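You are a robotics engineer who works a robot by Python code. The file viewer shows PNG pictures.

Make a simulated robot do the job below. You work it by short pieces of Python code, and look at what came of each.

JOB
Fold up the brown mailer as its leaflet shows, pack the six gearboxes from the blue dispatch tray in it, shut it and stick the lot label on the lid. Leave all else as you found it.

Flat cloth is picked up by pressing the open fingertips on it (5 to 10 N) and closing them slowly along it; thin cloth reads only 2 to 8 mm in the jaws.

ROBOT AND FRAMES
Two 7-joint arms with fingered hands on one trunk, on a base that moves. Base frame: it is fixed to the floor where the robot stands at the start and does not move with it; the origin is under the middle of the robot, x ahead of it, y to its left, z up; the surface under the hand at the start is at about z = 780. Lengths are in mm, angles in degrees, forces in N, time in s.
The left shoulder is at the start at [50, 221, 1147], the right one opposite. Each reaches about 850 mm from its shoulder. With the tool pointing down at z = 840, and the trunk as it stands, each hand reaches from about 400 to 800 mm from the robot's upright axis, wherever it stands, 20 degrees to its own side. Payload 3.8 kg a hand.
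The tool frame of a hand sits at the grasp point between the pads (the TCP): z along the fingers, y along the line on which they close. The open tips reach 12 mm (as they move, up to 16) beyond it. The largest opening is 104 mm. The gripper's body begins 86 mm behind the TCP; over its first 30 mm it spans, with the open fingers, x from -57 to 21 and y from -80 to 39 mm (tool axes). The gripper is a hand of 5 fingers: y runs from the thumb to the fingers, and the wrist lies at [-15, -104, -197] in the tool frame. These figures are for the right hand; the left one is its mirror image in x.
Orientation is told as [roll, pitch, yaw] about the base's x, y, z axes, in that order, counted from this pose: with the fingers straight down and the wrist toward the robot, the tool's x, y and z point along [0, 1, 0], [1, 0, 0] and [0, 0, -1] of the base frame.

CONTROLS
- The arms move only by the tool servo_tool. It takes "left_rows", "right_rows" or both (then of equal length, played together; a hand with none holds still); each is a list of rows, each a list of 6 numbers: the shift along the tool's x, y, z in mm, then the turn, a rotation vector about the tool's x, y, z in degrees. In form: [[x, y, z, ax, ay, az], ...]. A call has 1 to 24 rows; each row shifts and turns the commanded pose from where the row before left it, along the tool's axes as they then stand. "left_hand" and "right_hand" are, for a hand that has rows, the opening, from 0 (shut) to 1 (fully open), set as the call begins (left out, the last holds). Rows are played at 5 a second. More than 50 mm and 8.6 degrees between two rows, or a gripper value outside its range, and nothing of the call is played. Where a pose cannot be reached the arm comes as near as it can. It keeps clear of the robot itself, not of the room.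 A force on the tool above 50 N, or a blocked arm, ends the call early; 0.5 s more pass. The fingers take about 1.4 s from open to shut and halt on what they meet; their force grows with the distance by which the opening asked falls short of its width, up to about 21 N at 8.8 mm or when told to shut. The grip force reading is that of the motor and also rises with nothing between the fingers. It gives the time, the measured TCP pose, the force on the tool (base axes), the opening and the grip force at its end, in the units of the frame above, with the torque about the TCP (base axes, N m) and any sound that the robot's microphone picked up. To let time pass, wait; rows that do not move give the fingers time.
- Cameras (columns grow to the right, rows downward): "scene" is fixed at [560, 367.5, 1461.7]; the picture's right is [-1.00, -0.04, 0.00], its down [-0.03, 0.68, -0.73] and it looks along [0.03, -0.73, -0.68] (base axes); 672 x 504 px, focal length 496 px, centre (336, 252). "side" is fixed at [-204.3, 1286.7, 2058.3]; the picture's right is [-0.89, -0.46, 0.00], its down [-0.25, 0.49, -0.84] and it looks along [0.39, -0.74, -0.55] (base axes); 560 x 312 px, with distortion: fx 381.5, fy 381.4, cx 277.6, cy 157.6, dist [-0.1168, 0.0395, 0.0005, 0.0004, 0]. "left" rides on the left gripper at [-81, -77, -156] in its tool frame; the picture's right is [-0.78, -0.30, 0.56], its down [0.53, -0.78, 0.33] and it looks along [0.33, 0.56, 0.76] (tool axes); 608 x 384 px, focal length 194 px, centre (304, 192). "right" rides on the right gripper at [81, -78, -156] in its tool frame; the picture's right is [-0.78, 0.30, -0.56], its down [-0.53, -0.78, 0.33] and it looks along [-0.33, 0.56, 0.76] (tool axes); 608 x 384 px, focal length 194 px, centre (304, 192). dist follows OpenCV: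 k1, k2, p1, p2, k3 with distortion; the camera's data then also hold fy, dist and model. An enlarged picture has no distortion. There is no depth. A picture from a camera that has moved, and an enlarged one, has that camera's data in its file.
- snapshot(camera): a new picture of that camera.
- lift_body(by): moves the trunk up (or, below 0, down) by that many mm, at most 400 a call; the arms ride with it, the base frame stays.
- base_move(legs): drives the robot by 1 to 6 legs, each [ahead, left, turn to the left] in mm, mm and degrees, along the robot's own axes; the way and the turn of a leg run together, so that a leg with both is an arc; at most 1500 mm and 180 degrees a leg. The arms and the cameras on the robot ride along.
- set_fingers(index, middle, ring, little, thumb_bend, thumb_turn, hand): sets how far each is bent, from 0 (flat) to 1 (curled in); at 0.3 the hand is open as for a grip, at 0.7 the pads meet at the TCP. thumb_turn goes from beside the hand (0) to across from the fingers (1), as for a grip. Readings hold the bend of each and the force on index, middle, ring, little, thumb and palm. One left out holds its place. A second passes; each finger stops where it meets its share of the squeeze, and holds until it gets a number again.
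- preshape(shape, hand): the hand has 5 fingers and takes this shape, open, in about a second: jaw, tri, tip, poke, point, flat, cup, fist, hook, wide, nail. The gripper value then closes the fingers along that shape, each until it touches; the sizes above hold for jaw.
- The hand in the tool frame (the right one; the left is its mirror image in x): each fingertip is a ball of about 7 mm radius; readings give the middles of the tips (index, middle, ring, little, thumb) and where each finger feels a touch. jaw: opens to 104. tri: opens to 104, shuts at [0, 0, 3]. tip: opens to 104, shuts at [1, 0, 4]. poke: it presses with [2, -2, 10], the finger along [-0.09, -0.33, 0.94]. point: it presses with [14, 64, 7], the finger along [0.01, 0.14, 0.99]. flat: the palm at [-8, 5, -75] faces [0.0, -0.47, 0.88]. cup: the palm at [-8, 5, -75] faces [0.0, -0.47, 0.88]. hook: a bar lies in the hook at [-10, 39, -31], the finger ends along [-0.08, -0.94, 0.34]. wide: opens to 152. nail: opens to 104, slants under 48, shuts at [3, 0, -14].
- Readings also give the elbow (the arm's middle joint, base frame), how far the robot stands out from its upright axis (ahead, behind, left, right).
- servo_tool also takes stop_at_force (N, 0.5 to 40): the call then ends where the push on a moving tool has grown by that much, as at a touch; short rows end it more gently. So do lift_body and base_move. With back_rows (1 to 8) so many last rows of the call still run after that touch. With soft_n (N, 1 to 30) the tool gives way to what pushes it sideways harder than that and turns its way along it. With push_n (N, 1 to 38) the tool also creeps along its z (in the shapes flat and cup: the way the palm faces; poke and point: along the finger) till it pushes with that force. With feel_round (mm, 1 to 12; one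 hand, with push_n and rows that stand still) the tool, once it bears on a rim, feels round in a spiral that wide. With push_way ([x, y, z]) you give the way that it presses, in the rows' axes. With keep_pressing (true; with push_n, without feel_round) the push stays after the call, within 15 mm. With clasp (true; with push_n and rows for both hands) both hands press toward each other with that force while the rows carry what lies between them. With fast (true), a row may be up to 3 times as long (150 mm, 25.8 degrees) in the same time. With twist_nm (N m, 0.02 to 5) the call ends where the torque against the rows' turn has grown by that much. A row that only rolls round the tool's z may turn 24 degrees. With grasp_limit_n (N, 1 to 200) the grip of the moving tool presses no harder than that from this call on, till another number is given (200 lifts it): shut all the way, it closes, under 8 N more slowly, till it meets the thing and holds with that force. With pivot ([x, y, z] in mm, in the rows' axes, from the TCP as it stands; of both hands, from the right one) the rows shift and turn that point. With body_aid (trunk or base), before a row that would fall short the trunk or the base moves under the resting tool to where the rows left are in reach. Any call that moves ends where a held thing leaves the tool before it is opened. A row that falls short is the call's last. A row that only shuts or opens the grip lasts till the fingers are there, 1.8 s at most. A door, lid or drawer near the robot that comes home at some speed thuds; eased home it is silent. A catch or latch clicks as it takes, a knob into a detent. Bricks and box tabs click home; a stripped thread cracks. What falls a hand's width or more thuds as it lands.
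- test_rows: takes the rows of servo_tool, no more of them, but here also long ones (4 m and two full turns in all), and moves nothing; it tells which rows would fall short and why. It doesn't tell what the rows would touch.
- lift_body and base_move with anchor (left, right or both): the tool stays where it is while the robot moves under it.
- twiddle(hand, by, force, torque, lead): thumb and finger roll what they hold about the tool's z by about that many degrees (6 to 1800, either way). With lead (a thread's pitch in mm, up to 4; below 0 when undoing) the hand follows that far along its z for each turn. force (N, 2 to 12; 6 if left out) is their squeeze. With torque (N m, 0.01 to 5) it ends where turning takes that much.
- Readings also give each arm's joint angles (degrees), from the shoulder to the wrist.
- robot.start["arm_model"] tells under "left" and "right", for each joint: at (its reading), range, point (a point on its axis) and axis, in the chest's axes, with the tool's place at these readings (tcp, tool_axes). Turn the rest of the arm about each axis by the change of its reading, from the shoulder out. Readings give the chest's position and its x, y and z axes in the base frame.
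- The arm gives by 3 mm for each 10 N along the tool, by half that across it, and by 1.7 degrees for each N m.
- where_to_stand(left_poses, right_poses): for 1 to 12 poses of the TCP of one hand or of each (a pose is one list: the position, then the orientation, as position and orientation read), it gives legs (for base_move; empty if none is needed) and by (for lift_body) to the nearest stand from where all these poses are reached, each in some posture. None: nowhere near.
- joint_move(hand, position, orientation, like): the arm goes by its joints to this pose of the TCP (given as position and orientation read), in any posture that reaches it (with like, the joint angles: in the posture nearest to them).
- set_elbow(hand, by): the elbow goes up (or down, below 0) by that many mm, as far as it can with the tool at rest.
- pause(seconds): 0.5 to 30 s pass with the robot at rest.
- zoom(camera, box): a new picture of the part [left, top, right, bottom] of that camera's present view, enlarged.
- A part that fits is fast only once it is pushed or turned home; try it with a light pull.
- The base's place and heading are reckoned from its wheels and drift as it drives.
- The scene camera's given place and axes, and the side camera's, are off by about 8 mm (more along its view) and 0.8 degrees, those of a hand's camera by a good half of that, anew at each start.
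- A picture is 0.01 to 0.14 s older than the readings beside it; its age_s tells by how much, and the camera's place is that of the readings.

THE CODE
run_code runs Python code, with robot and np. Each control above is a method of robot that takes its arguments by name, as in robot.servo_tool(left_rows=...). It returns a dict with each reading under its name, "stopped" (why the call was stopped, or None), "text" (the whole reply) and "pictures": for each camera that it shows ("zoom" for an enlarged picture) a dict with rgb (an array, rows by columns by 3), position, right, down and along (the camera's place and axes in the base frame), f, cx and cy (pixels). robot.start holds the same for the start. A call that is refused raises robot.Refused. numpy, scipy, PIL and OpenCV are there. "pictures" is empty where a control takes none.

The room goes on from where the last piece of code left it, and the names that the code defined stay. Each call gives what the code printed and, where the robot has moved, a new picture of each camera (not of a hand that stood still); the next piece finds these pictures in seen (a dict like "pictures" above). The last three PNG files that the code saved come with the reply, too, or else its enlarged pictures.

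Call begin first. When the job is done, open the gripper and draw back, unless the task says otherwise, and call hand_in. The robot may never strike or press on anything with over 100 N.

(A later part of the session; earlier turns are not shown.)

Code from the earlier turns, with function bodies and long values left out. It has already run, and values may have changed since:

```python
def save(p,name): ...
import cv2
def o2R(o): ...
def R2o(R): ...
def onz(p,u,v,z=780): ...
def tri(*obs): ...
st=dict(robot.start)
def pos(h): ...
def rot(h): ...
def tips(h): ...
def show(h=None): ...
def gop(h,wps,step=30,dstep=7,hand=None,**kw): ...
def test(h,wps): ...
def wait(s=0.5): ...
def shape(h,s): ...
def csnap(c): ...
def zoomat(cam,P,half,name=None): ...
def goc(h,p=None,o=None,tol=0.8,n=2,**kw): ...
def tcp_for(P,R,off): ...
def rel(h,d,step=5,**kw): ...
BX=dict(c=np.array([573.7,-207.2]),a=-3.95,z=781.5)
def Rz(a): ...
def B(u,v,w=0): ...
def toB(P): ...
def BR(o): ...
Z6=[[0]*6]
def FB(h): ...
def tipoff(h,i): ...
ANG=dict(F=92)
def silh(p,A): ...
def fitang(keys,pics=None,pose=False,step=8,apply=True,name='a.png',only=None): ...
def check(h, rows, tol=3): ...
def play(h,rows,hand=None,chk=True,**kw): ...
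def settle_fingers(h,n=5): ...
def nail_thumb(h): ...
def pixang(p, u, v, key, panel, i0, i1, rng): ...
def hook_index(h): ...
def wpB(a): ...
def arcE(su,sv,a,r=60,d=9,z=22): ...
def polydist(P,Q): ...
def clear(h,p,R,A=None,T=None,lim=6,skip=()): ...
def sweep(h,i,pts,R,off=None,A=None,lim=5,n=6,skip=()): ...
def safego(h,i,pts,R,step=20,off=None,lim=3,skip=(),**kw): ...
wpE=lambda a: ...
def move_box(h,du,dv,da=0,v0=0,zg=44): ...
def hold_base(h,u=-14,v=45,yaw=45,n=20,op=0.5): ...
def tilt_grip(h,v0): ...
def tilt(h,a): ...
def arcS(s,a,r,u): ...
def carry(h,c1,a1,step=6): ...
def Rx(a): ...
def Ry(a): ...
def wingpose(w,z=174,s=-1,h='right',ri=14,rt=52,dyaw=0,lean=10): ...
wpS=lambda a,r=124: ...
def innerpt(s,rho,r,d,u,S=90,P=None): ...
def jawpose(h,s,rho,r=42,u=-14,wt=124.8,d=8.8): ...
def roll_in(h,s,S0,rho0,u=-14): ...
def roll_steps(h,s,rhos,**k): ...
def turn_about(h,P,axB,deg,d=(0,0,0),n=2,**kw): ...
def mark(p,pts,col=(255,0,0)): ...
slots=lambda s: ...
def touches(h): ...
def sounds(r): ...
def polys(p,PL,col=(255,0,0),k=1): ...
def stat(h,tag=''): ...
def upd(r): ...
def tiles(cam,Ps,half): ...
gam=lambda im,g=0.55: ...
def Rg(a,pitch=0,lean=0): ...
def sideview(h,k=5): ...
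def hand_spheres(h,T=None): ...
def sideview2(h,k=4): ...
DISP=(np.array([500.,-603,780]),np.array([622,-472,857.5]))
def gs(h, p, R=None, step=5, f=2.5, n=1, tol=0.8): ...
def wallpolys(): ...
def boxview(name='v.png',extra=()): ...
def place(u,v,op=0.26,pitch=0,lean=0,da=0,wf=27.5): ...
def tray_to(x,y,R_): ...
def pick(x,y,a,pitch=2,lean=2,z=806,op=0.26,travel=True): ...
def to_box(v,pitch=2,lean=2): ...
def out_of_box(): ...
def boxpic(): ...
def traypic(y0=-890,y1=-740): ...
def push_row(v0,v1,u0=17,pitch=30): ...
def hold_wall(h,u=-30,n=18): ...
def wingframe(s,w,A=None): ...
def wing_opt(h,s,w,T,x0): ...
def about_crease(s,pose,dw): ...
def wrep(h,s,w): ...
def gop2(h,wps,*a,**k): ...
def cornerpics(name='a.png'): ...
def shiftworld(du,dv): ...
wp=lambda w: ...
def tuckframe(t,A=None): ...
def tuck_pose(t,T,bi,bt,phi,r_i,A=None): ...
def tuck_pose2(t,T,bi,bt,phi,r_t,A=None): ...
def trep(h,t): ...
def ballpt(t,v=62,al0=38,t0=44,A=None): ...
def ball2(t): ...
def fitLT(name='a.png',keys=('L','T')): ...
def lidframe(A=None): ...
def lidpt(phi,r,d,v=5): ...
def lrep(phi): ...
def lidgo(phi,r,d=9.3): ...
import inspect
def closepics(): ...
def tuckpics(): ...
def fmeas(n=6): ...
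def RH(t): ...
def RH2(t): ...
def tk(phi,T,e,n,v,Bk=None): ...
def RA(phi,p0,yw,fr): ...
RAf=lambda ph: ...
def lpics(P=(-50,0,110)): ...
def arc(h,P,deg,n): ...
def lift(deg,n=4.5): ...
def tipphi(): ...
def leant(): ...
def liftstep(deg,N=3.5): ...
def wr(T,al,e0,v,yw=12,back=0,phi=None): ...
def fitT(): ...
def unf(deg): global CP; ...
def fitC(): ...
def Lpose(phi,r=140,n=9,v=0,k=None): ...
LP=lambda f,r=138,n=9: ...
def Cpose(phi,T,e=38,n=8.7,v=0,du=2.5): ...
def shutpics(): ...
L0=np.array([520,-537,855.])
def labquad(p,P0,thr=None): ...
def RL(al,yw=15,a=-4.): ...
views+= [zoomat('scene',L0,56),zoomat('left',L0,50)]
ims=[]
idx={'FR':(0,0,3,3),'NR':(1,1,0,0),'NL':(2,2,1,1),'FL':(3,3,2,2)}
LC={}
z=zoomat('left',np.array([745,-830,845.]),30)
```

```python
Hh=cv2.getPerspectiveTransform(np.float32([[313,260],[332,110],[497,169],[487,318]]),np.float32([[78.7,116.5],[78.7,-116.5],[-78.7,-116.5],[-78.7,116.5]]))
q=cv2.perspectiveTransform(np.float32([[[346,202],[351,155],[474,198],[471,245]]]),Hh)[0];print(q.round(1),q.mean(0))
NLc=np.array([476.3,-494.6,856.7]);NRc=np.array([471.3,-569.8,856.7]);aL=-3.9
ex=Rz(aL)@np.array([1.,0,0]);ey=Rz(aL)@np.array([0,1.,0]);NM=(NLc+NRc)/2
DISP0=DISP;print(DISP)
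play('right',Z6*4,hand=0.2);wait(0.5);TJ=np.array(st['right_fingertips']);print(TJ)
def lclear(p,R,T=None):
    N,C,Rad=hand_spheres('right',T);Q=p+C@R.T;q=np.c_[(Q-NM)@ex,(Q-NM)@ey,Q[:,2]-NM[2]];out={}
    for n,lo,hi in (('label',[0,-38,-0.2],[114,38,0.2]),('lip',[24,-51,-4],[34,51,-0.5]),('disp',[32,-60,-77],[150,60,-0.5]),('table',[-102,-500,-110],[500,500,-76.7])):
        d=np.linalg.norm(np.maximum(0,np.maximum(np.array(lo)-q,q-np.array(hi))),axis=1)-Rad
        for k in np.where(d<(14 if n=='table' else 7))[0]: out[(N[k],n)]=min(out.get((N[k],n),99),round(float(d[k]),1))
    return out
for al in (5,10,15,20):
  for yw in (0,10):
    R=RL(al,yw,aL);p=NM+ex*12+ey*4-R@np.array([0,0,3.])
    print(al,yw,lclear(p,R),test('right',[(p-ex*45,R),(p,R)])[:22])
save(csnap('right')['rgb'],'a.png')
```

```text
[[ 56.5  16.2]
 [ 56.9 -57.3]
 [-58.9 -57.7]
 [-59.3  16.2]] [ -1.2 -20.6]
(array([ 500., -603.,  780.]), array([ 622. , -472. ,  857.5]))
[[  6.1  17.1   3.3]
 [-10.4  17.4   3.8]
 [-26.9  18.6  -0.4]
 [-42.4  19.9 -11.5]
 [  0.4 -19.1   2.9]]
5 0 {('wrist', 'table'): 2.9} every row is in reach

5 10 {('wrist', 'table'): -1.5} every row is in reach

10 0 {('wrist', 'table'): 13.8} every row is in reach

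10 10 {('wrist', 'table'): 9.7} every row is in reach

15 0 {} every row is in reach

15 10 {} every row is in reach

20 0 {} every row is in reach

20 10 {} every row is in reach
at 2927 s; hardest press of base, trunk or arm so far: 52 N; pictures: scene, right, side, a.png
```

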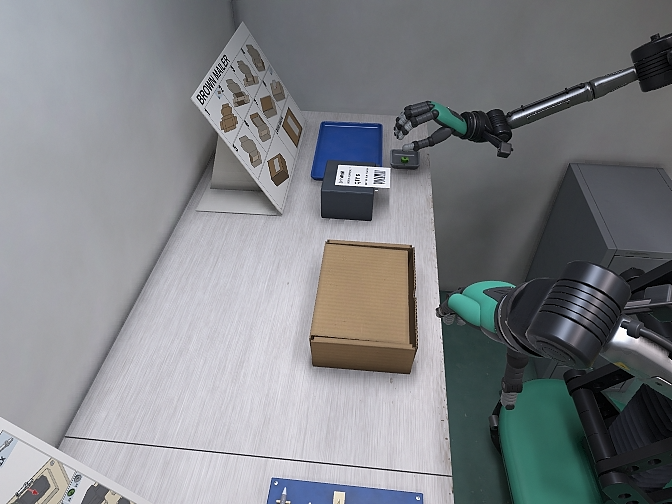

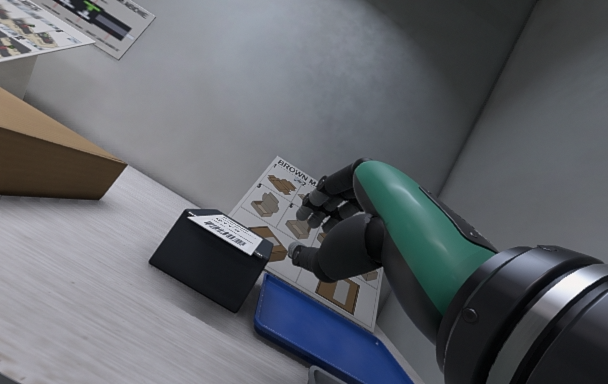

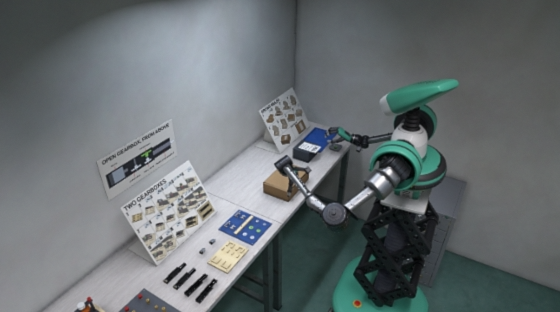

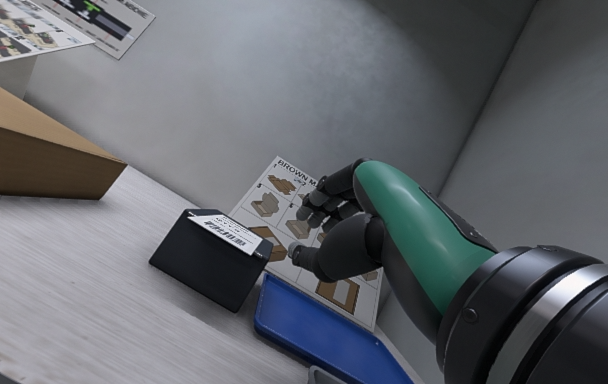

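```python
shape('right','tri');play('right',Z6*7,hand=0.22);wait(0.5);TJ=np.array(st['right_fingertips']);print(TJ)
RP=RL(14,3,aL);mP=np.array([(TJ[0,0]+TJ[1,0])/4+TJ[4,0]/2,-0.5,3.]);print(mP)
PP=lambda e,dz=0,dv=0: NM+ex*e+ey*dv+[0,0,dz]-RP@mP
print(lclear(PP(13.5),RP),lclear(PP(-30),RP))
r=gop('right',[(PP(-55,30),RP)],15,4,stop_at_force=6);print(st['right_elbow'],leant())
print(gs('right',PP(-25),RP,step=6,f=4,n=2),st['right_elbow'],st['right_joint angles'],leant())
def labpics():
    a=[zoomat('right',NM+ex*10,75)['rgb'],zoomat('scene',NM,56)['rgb'][60:444,32:640]]
    c=[zoomat('left',NM+[-40,0,-20],55)['rgb'],csnap('right')['rgb']]
    save(np.vstack([np.hstack(a),np.hstack(c)]),'a.png')
labpics()
```

```text
[[  8.5  18.4   4.2]
 [ -9.3  18.    5.5]
 [-25.9  -6.3 -54.9]
 [-36.9  -8.1 -61.7]
 [  0.1 -19.4   3.3]]
[-0.2 -0.5  3. ]
{} {}
[-90.5, -553.7, 984.3] []
True [-53.4, -540.4, 971.6] [-2.5, 28.4, -13.2, 73.1, 35.1, 50.4, -4.8] []
at 2939 s; hardest press of base, trunk or arm so far: 52 N; pictures: scene, right, side, a.png
```

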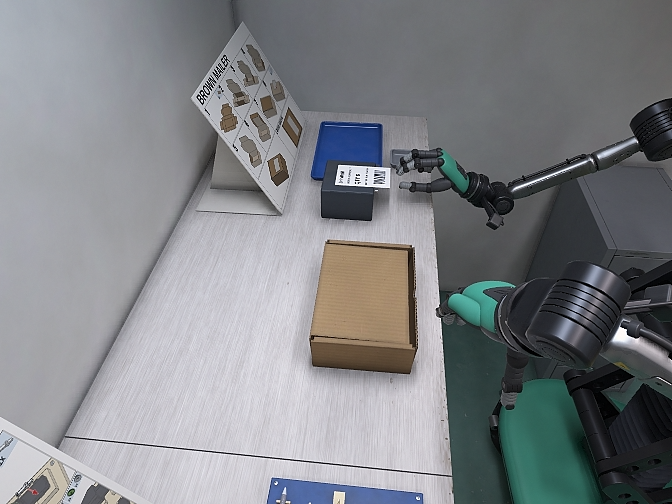

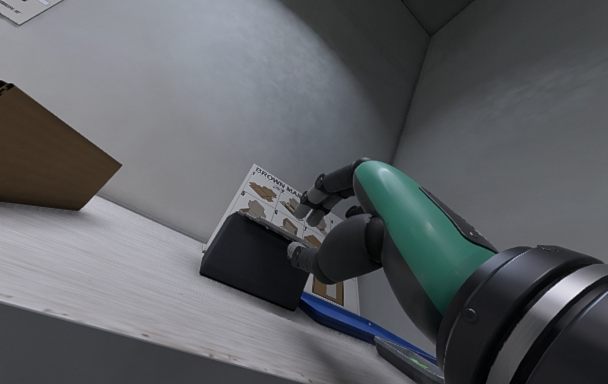

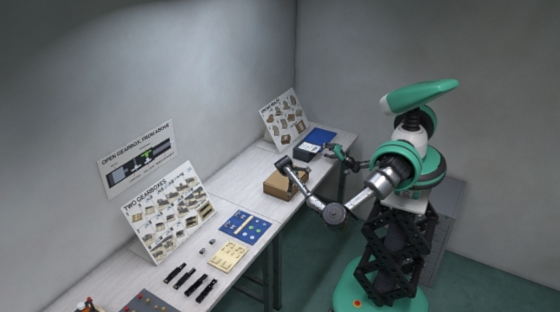

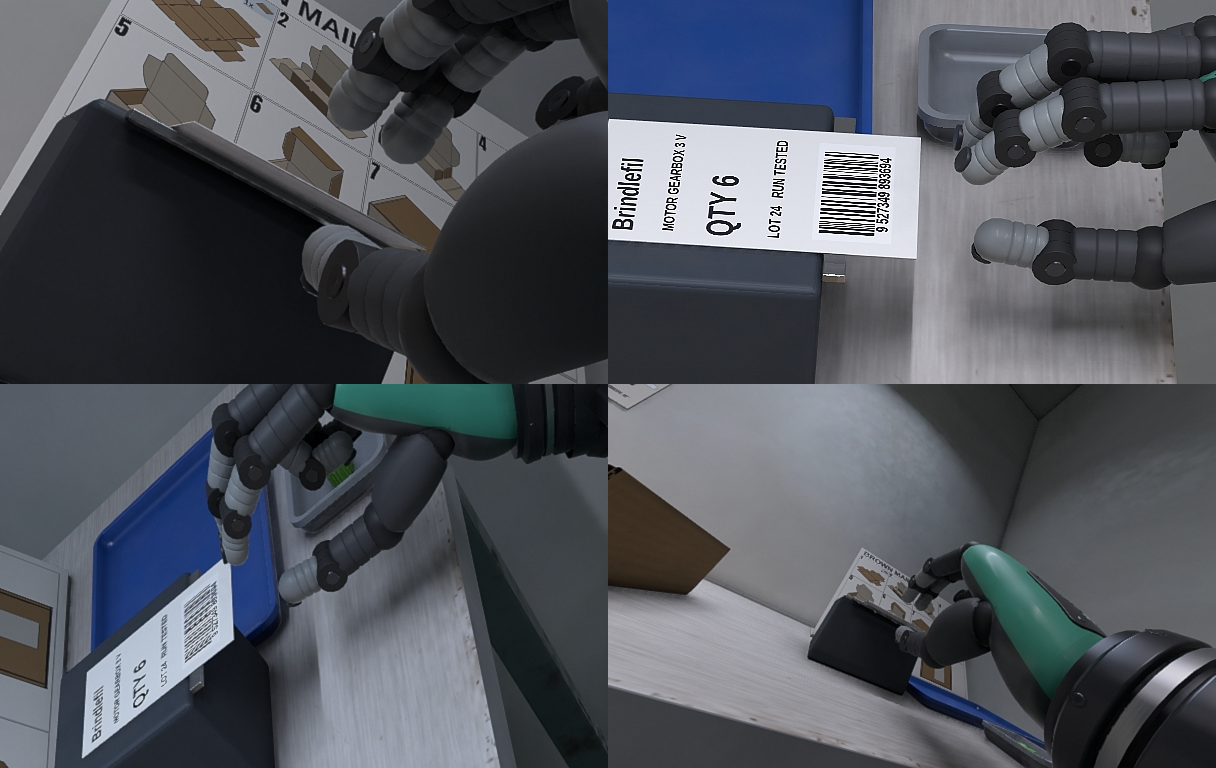

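```python
print(gs('right',PP(0),RP,step=4,f=2.5,n=1),st['right_finger forces'])
print(gs('right',PP(12.5),RP,step=3,f=2.5,n=3),st['right_finger forces'],st['right_force'],leant())
q=tips('right')-NM;print(np.c_[q@ex,q@ey,q[:,2]].round(1)[[0,1,4]])
labpics()
```

```text
True [0.0, 0.1, 0.0, 0.1, 0.0, 0.0]
True [0.0, 0.0, 0.0, 0.0, 0.1, 0.0] [-0.7, 0.3, 0.1] []
[[ 18.5   7.9  17.9]
 [ 20.7  -9.8  17. ]
 [  8.8  -0.7 -18.6]]
at 2944 s; hardest press of base, trunk or arm so far: 52 N; pictures: scene, right, side, a.png
```

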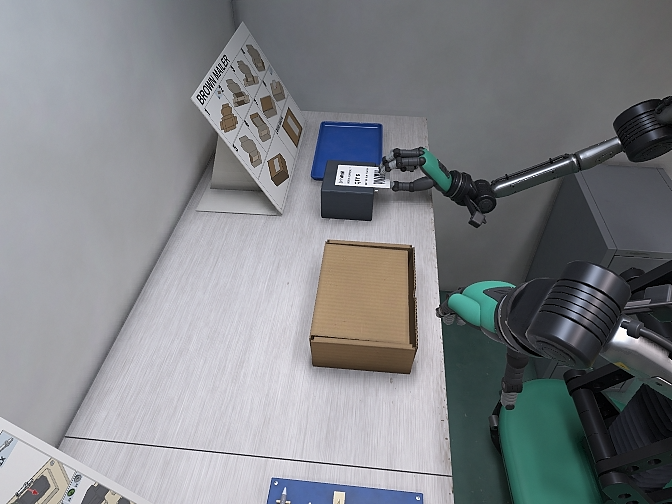

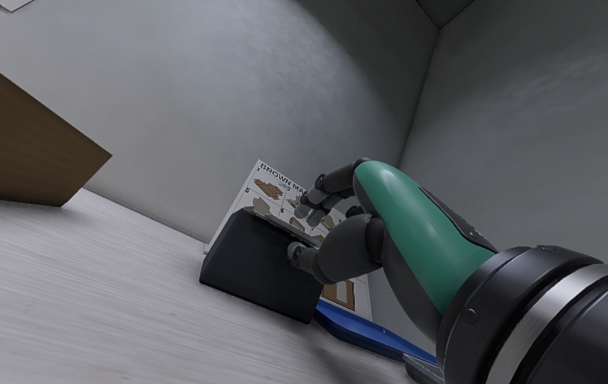

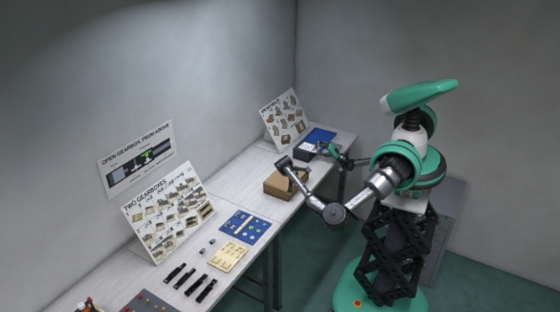

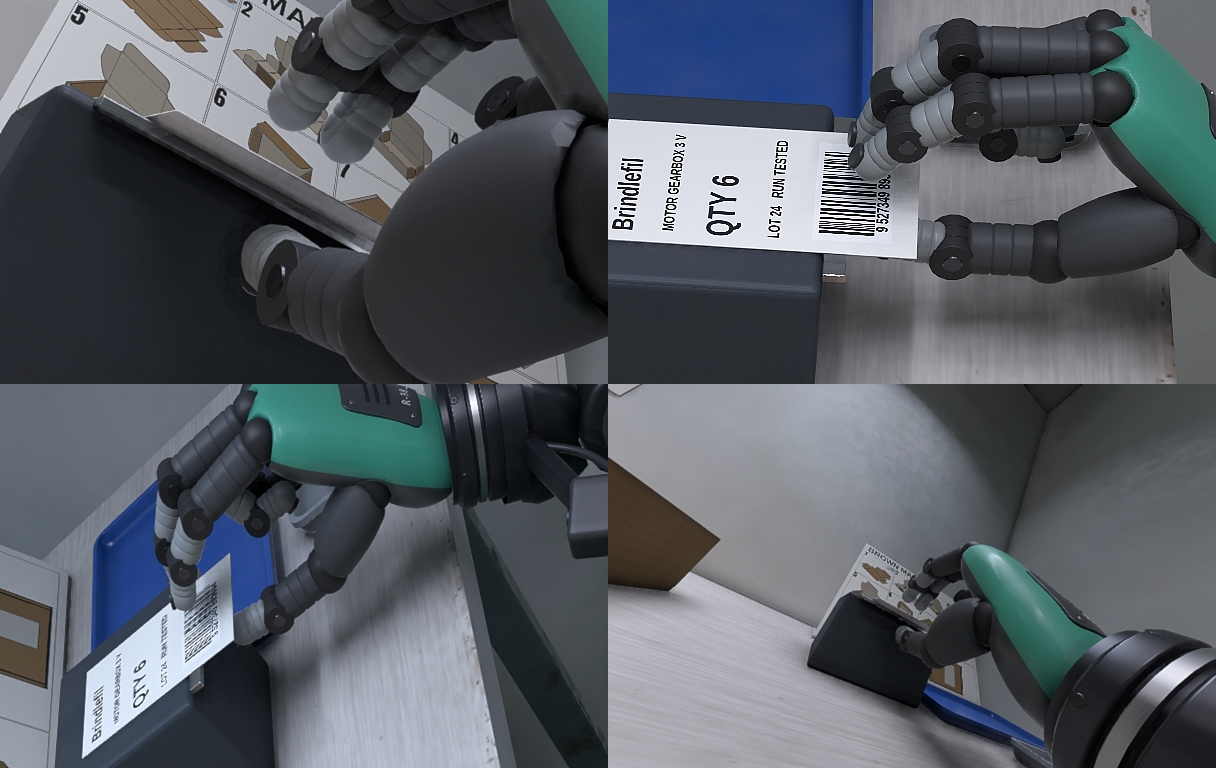

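```python
def lrp():
    q=tips('right')-NM;print(np.c_[q@ex,q@ey,q[:,2]].round(1)[[0,1,4]].tolist(),st['right_finger forces'],st['right_width'],np.round(FB('right'),1),st['stopped'])
play('right',Z6*4,hand=0.08);lrp()
play('right',Z6*8,hand=0.0,grasp_limit_n=12);wait(0.6);lrp();print(st['right_touch'])
labpics()
```

```text
[[16.3, 8.8, 10.2], [16.5, -9.0, 10.1], [10.1, -0.9, -11.8]] [0.0, 0.0, 0.1, 0.0, 0.0, 0.0] 9.4 [ 0.1 -0.1 -0.1] None
[[14.5, 9.2, 4.5], [15.2, -9.6, 6.4], [11.1, -0.6, -5.0]] [6.3, 4.1, 0.0, 0.0, 9.9, 0.1] 0.0 [-0.5 -0.1  0.4] None
[[9.3, 0.0, 5.2], [-8.6, 0.9, 3.7], None, None, [0.1, -0.8, 1.0]]
at 2949 s; hardest press of base, trunk or arm so far: 52 N; pictures: scene, right, side, a.png
```

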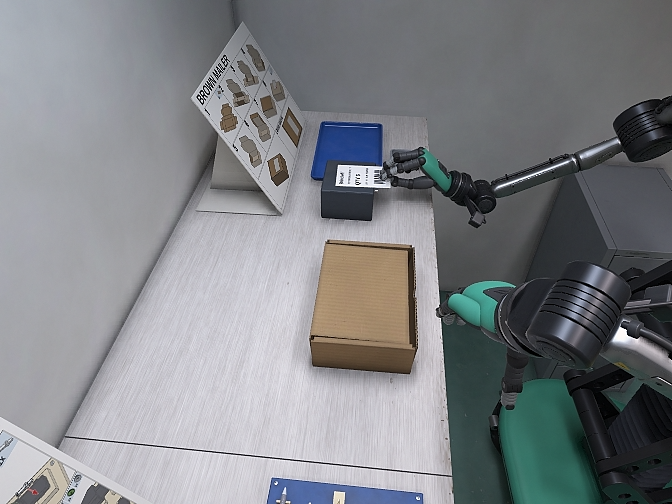

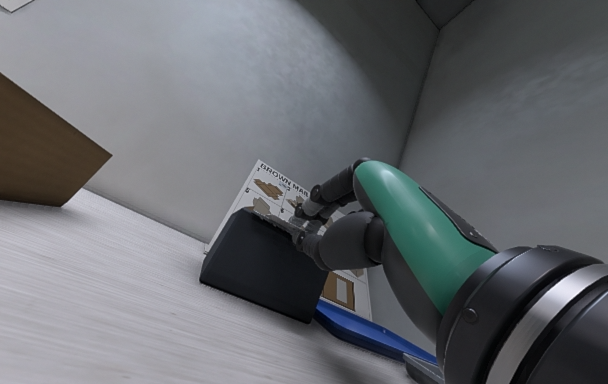

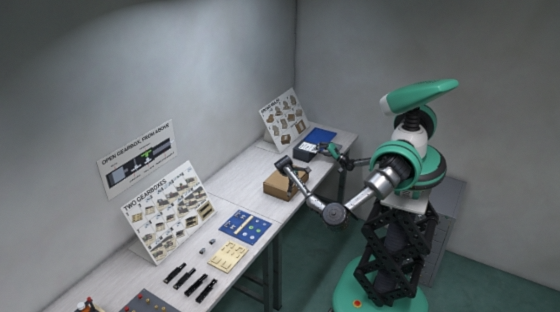

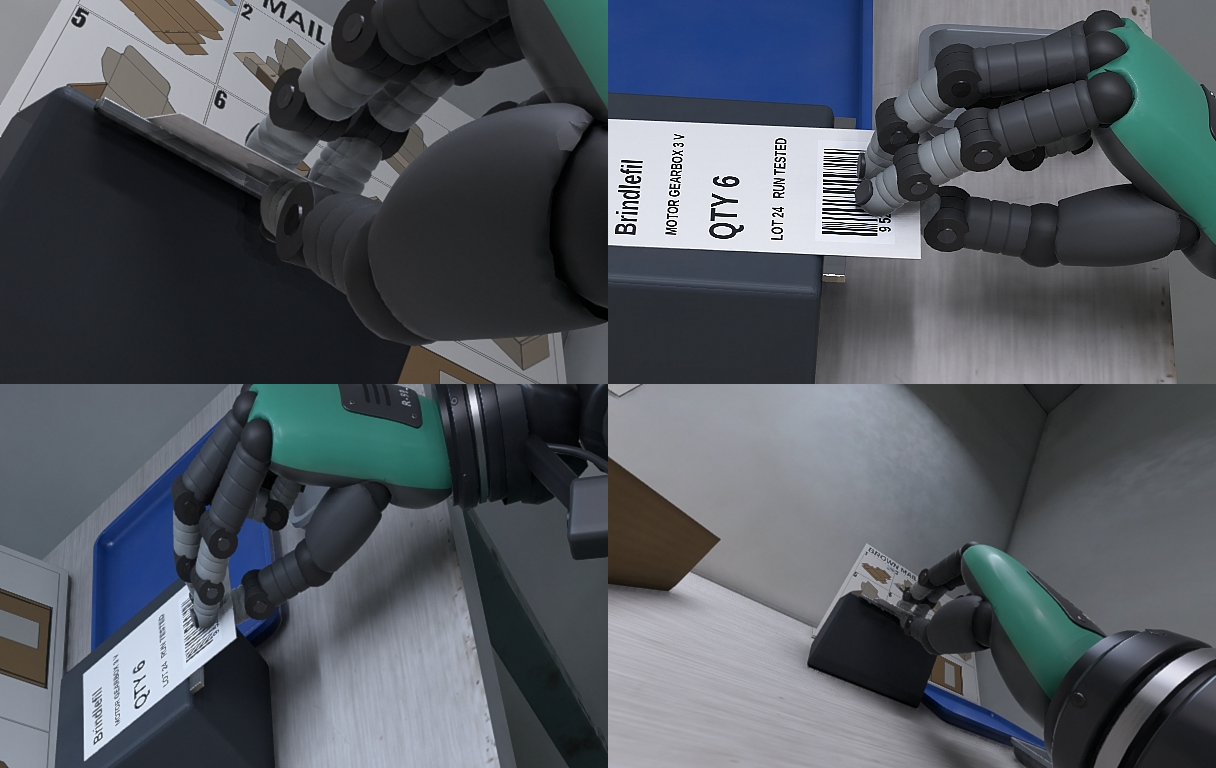

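```python
for i in range(4):
    r=rel('right',-ex*1.5+[0,0,3],1.5,stop_at_force=6);lrp()
    if r['stopped']: break
labpics()
```

```text
[[13.2, 11.1, 7.1], [14.0, -7.8, 9.0], [9.8, 1.2, -2.4]] [6.2, 4.2, 0.0, 0.0, 9.9, 0.0] 0.0 [-0.4 -0.1 -0.2] None
[[11.4, 11.3, 9.8], [12.2, -7.6, 11.7], [8.0, 1.4, 0.3]] [5.8, 4.3, 0.1, 0.0, 10.0, 0.0] 0.0 [-0.1  0.5  0.6] None
[[9.2, 11.1, 11.8], [10.0, -7.8, 13.7], [5.8, 1.3, 2.3]] [5.8, 4.3, 0.0, 0.0, 9.8, 0.1] 0.0 [0.4 0.1 0.4] None
[[6.0, 9.0, 15.4], [6.8, -9.9, 17.3], [2.6, -0.9, 5.9]] [5.7, 4.4, 0.0, 0.0, 10.0, 0.0] 0.0 [-0.1  0.5  0.6] None
at 2953 s; hardest press of base, trunk or arm so far: 52 N; pictures: scene, right, side, a.png
```

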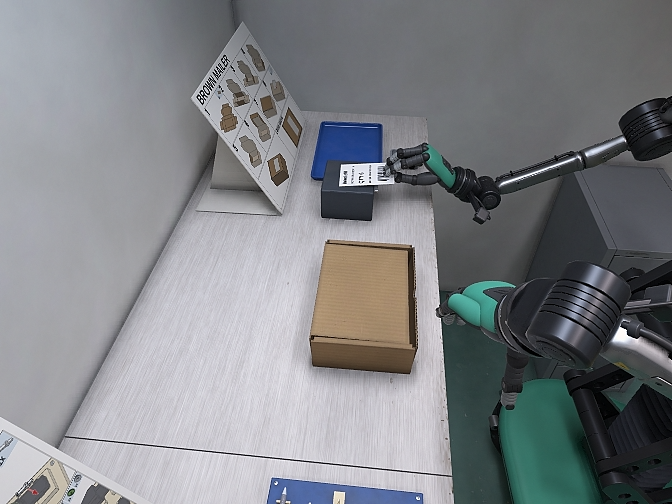

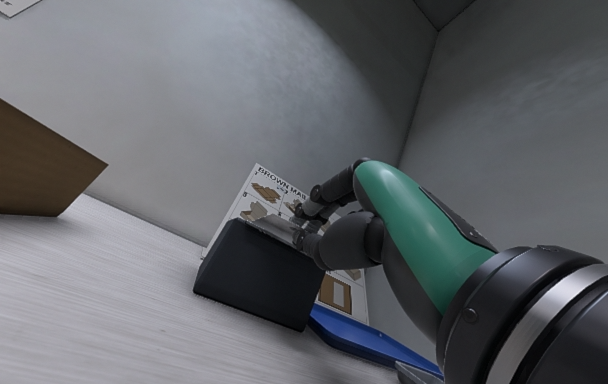

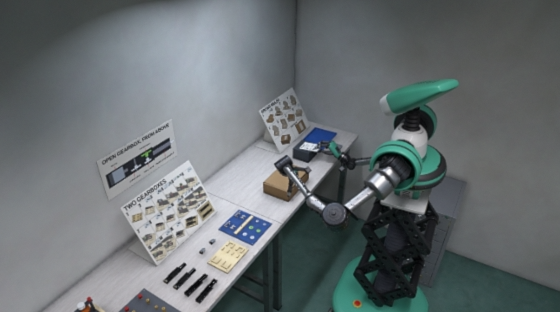

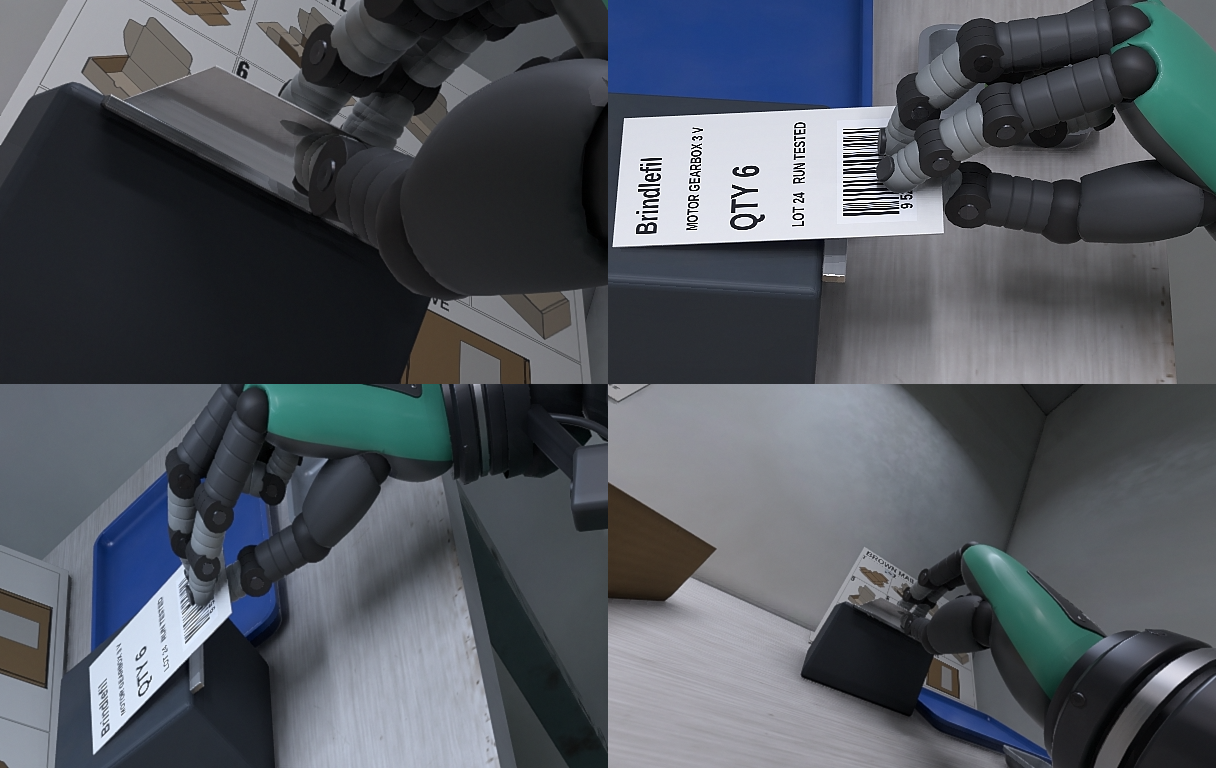

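```python
r=rel('right',[0,0,45],3,stop_at_force=6);lrp()
r=rel('right',[0,0,15],3,stop_at_force=6);lrp();print(st['right_elbow'],leant())
Pc=pos('right')+ex*45+[0,0,-12]
zs=[zoomat('scene',Pc,56),zoomat('left',Pc,50),zoomat('right',Pc,75)]
ims=[]
for p in zs[:2]:
    q,o=labquad(p,Pc);ims.append(o if o.shape[0]==384 else o[60:444,32:640]);p['q']=q;print(q.tolist())
save(np.vstack([np.hstack(ims),np.hstack([zs[2]['rgb'],csnap('right')['rgb']])]),'a.png')
```

```text
[[7.1, 9.0, 60.3], [7.9, -9.9, 62.2], [3.8, -0.9, 50.8]] [5.4, 4.7, 0.0, 0.0, 10.1, 0.0] 0.0 [-0.1  0.2 -0.2] None
[[7.8, 9.2, 75.6], [8.5, -9.7, 77.5], [4.3, -0.6, 66.1]] [5.4, 4.6, 0.0, 0.0, 10.1, 0.0] 0.0 [ 0.2  0.9 -0.8] None
[-48.8, -558.6, 981.5] []
[[511.5, 293.5], [181.5, 363.5], [191.5, 233.5], [459.5, 174.5]]
[[377.5, 118.5], [268.5, 342.5], [267.5, 238.5], [329.5, 114.5]]
at 2958 s; hardest press of base, trunk or arm so far: 52 N; pictures: scene, right, side, a.png
```

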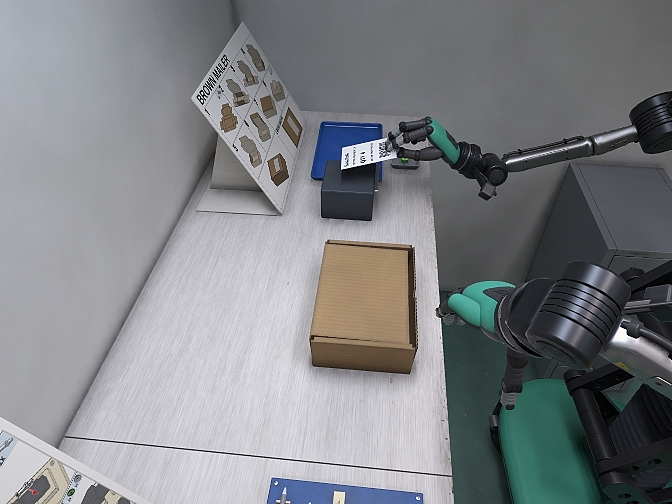

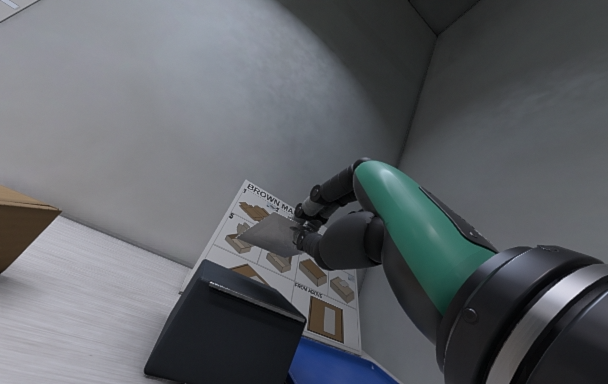

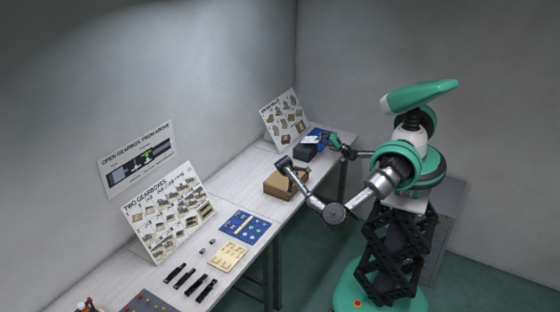

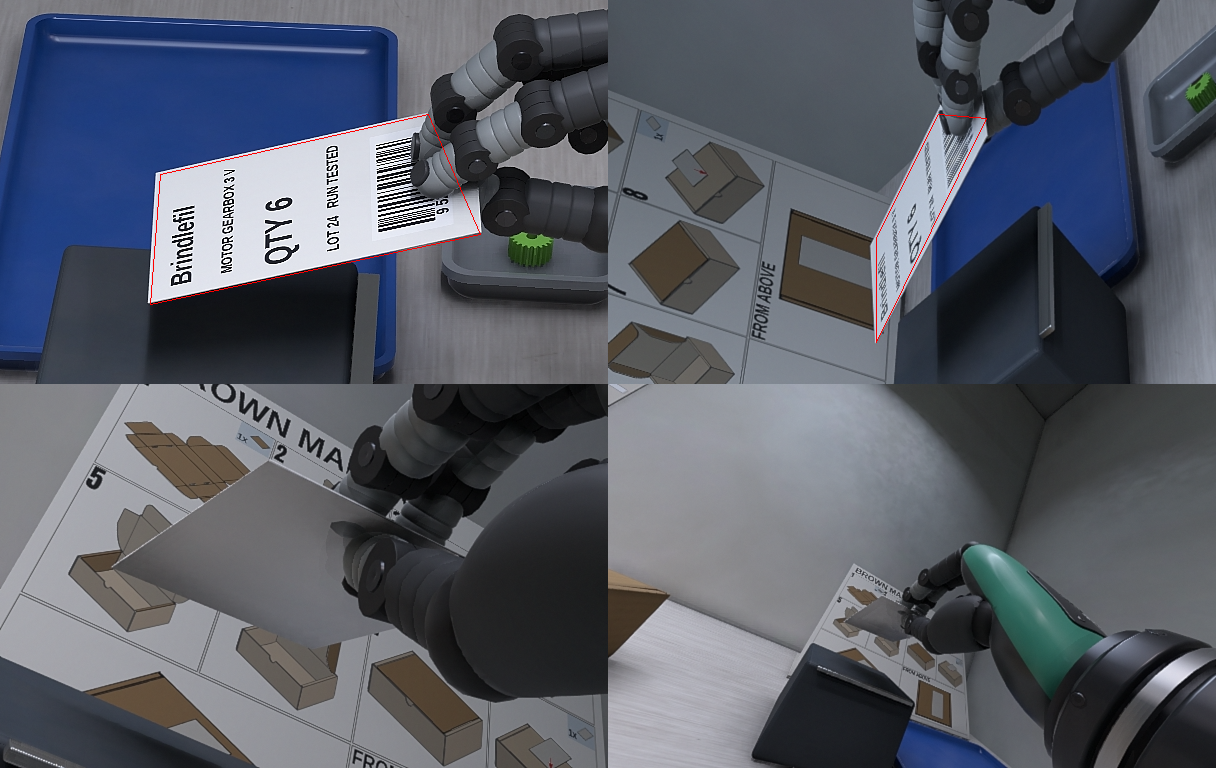

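```python
FLc,e1=tri((zs[0],181.5,363.5),(zs[1],268.5,342.5),(zs[2],115,567-384))
FRc,e2=tri((zs[0],191.5,233.5),(zs[1],267.5,238.5),(zs[2],310,650-384))
NLk,e3=tri((zs[0],511.5,293.5),(zs[1],377.5,118.5),(zs[2],270,461-384))
print(FLc,FRc,NLk,np.round([e1,e2,e3],1),np.linalg.norm(FLc-FRc),np.linalg.norm(FLc-NLk))
LT=(np.array([FLc,FRc,NLk+FRc-FLc,NLk])-pos('right'))@rot('right');print(LT.round(1))
def labw(): return pos('right')+LT@rot('right').T
W=[(pos('right')+[0,150,5],rot('right')),(pos('right')+[0,300,5],rot('right'))]
print(test('right',W)[:60])
for w in W:
    r=gop('right',[w],10,4,stop_at_force=6);print(st['right_finger forces'],st['right_elbow'],leant())
    if r['stopped']: break
ANG.update(B=87.3,L=94.7,T=83)
print(toB(labw()).round(1))
save(np.vstack([np.hstack([polys(zoomat('left',B(0,0,60),80),wallpolys()),polys(zoomat('scene',B(0,0,70),100),wallpolys())[60:444,32:640]]),np.hstack([polys(zoomat('right',B(-30,0,70),150),wallpolys()),csnap('left')['rgb']])]),'a.png')
```

```text
[ 574.1 -497.7  896.6] [ 571.  -571.8  901.2] [ 464.7 -495.2  929.7] [[1.5 1.8 0.8]
 [2.7 3.9 2.5]
 [3.3 4.8 2. ]] 74.2892773237331 114.3577415191972
[[ 36.6  -7.8 101.1]
 [-37.4  -3.   97.8]
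 [-36.    2.1 -16.5]
 [ 38.1  -2.7 -13.1]]
every row is in reach
right fingertips at the last pose, as 
[5.2, 4.7, 0.0, 0.1, 9.9, 0.0] [-52.1, -463.9, 947.4] []
[5.1, 4.8, 0.1, 0.1, 9.9, 0.0] [-31.6, -382.6, 947.2] []
[[ 48.2  23.9 120.5]
 [ 50.  -50.3 125.2]
 [-59.4 -55.  158.1]
 [-61.3  19.1 153.4]]
at 2971 s; hardest press of base, trunk or arm so far: 52 N; pictures: scene, right, side, a.png
```

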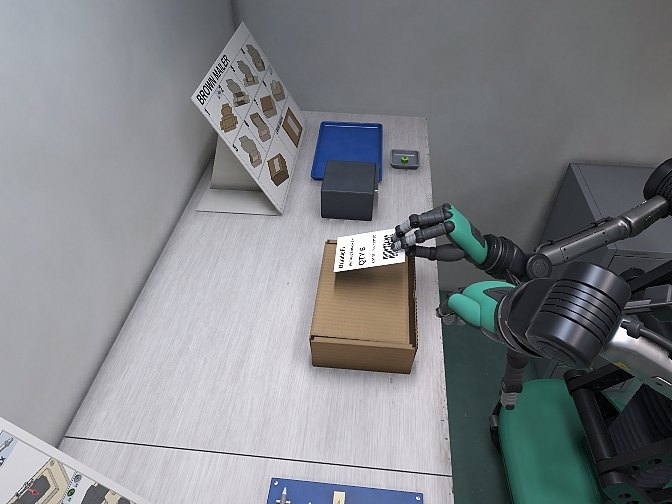

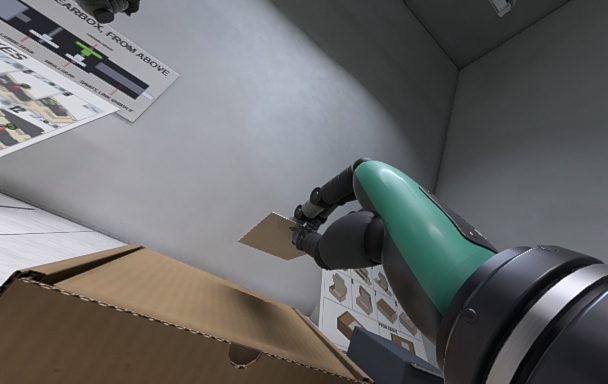

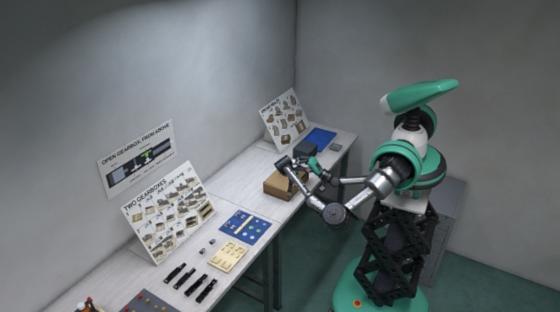

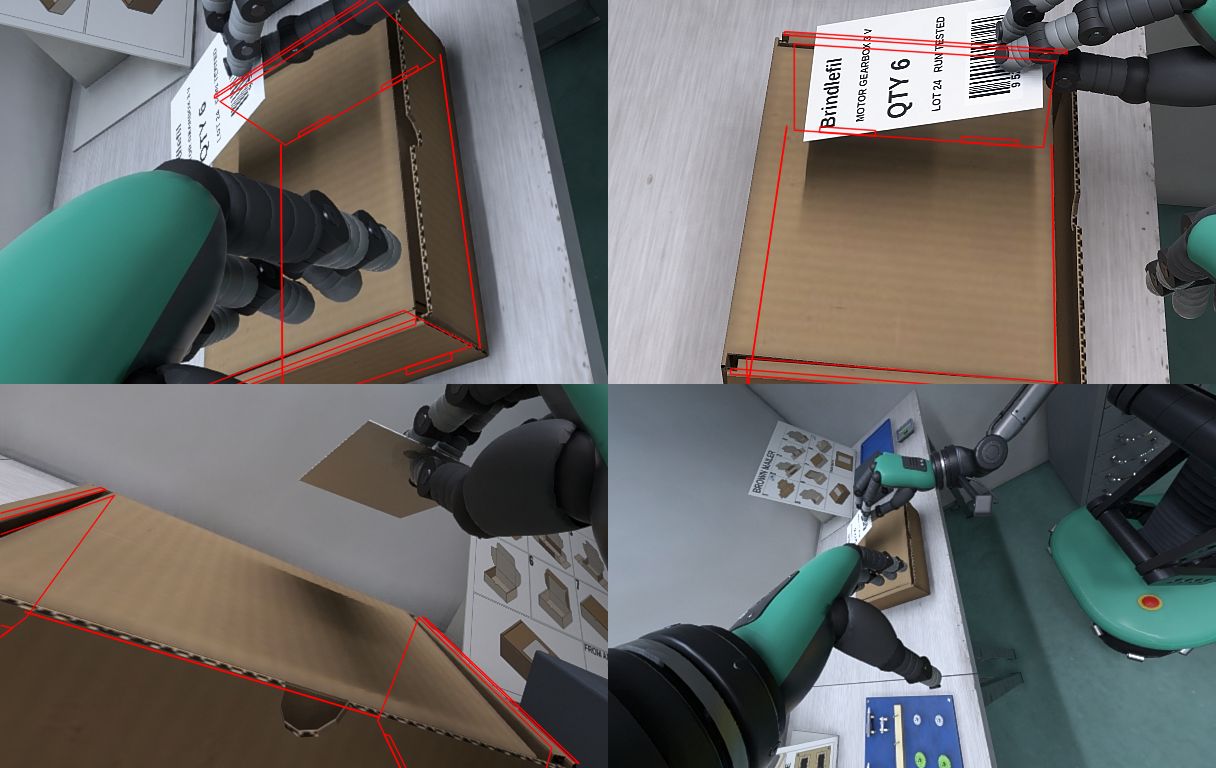

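```python
r=upd(robot.set_elbow(hand='right',by=55));print(r['stopped'],st['right_elbow'],st['right_joint angles'],st['right_finger forces'],leant())
A=fitang([],[zoomat('scene',B(0,0,50),100),zoomat('left',B(-20,0,50),100),zoomat('right',B(-30,0,50),170)],pose=True,step=2,apply=False,name='b.png')
# label frame in the tool
xl=(LT[0]+LT[1]-LT[2]-LT[3]);xl/=np.linalg.norm(xl);yl=LT[0]-LT[1];yl-=xl*(yl@xl);yl/=np.linalg.norm(yl);RLt=np.c_[xl,yl,np.cross(xl,yl)]
pin=np.array([0,0,3.]);Fm=(LT[0]+LT[1])/2;Lp=(Fm-pin)@xl;dvp=(Fm-pin)@yl;print(Lp,dvp)
def lidz(u): return 68-(80.2-u)*np.tan(np.radians(2.0))
def laypose(tilt,nat,uF=59,vC=-19.5,dz=0):
    R=Rz(BX['a'])@Ry(nat)@RLt.T
    P=B(uF-Lp*np.cos(np.radians(tilt))-1.0,vC-dvp,lidz(uF)+Lp*np.sin(np.radians(tilt))+dz)
    return P-R@pin,R
for nat in (17,22,27,32):
    for tilt in (10,12,14,16):
        print(nat,tilt,clear('right',*laypose(tilt,nat),lim=6))
print(test('right',[laypose(17,22,dz=25),laypose(13,22)])[:100],R2o(laypose(13,22)[1]))
save(csnap('right')['rgb'],'a.png')
```

```text
None [91.9, -501.5, 997.2] [33.1, 23.4, -74.1, 82.7, 94.6, 71.5, -60.7] [5.4, 3.8, 0.0, 0.0, 9.2, 0.0] []
fitang {} [ 526.9 -216.4] -3.83 cost 31149
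96.59376554999368 0.8778932583674284
17 10 thumb/F:-6 thumb/L:-0 thumb_tip/L:0 thumb/T:0 thumb_tip/T:5
17 12 thumb/F:-2 thumb/L:3 thumb_tip/L:4 thumb/T:3
17 14 thumb/F:1
17 16 thumb/F:4
22 10 thumb/F:-2 thumb/L:2 thumb_tip/L:3 thumb/T:3 thumb_tip/T:6
22 12 thumb/F:2 thumb/L:6 thumb_tip/L:6
22 14 thumb/F:5
22 16 
27 10 thumb/F:2 thumb/L:4 thumb_tip/L:5 thumb/T:5
27 12 thumb/F:6
27 14 
27 16 
32 10 thumb/F:6
32 12 
32 14 
32 16 
every row is in reach
right fingertips at the last pose, as now bent (base frame): [[491.0, -226.0,  [ 10.7 -70.2 -14.5]
at 2972 s; hardest press of base, trunk or arm so far: 52 N; pictures: scene, side, b.png, a.png
```

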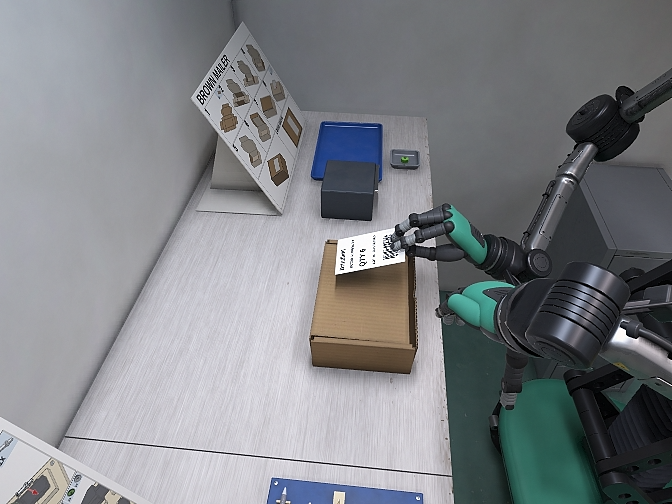

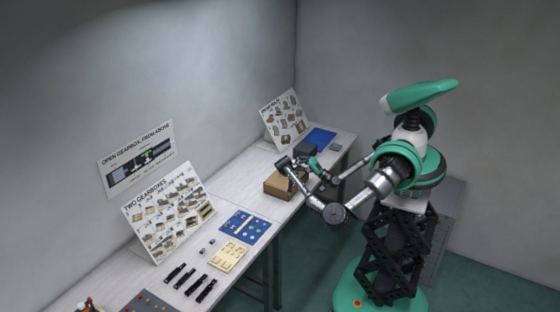

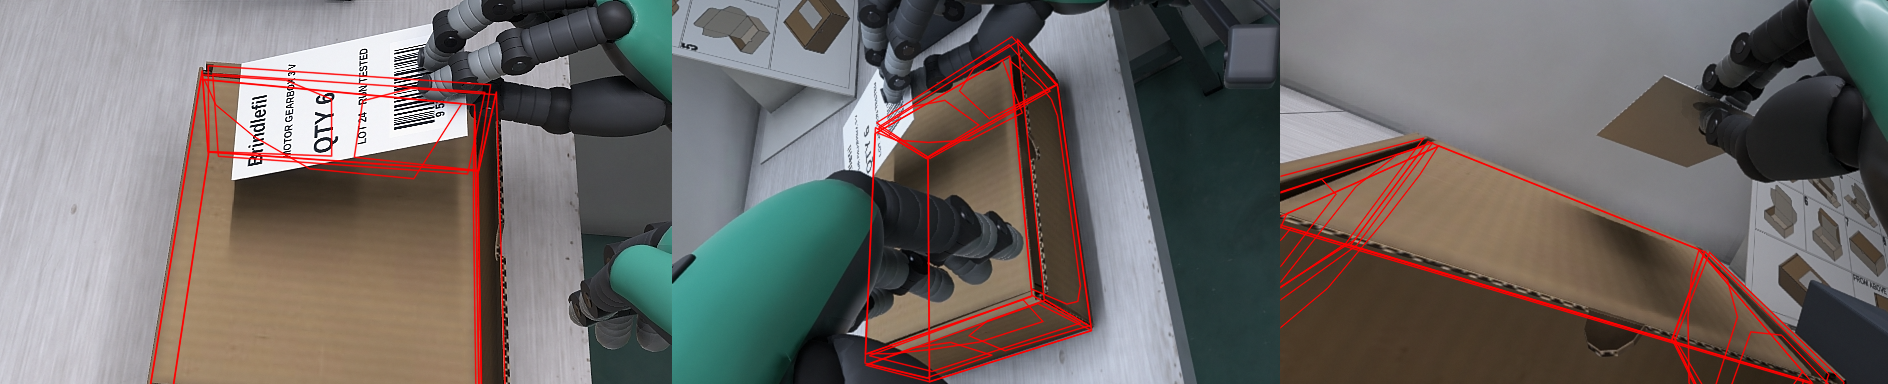

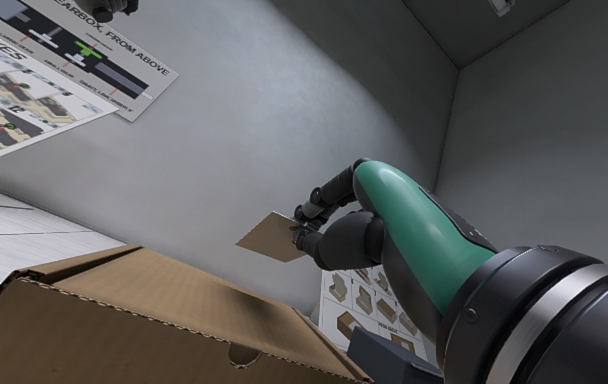

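```python
BX['c']=np.array([526.9,-216.8]);BX['a']=-3.8
r=gop('right',[laypose(20,20,dz=22)],5,2,stop_at_force=5);print(st['right_finger forces'],st['right_elbow'],leant())
shape('left','point');wait(0.6);offL=tipoff('left',0);print(offL)
RLp=BR([0,-15,-52])
W=[(tcp_for(B(20,70,170),RLp,offL),RLp),(tcp_for(B(55,35,125),RLp,offL),RLp)]
print(test('left',W+[(tcp_for(B(52,-20,76),RLp,offL),RLp)])[:200])
r=gop('left',W,15,4,stop_at_force=5);print(st['left_elbow'],leant())
def laypics(name='a.png'):
    zs=[zoomat('scene',B(0,-15,72),84),zoomat('left',B(0,-20,72),85),zoomat('right',B(0,-20,80),110)]
    ims=[polys(z,[labw()]) for z in zs]
    save(np.vstack([np.hstack([ims[0][60:444,32:640],ims[1]]),np.hstack([ims[2],csnap('left')['rgb']])]),name);return zs
zs=laypics()
```

```text
[5.4, 4.1, 0.0, 0.0, 9.6, 0.0] [87.2, -478.2, 990.9] []
[-13.9  58.6   2.8]
every row is in reach
left fingertips at the last pose, as now bent (base frame): [[580.0, -240.0, 856.0], [553.0, -162.0, 897.0], [564.0, -150.0, 902.0], [573.0, -142.0, 904.0], [556.0, -214.0, 878.0
[178.4, 102.6, 1070.2] []
at 2986 s; hardest press of base, trunk or arm so far: 52 N; pictures: scene, right, left, side, a.png
```

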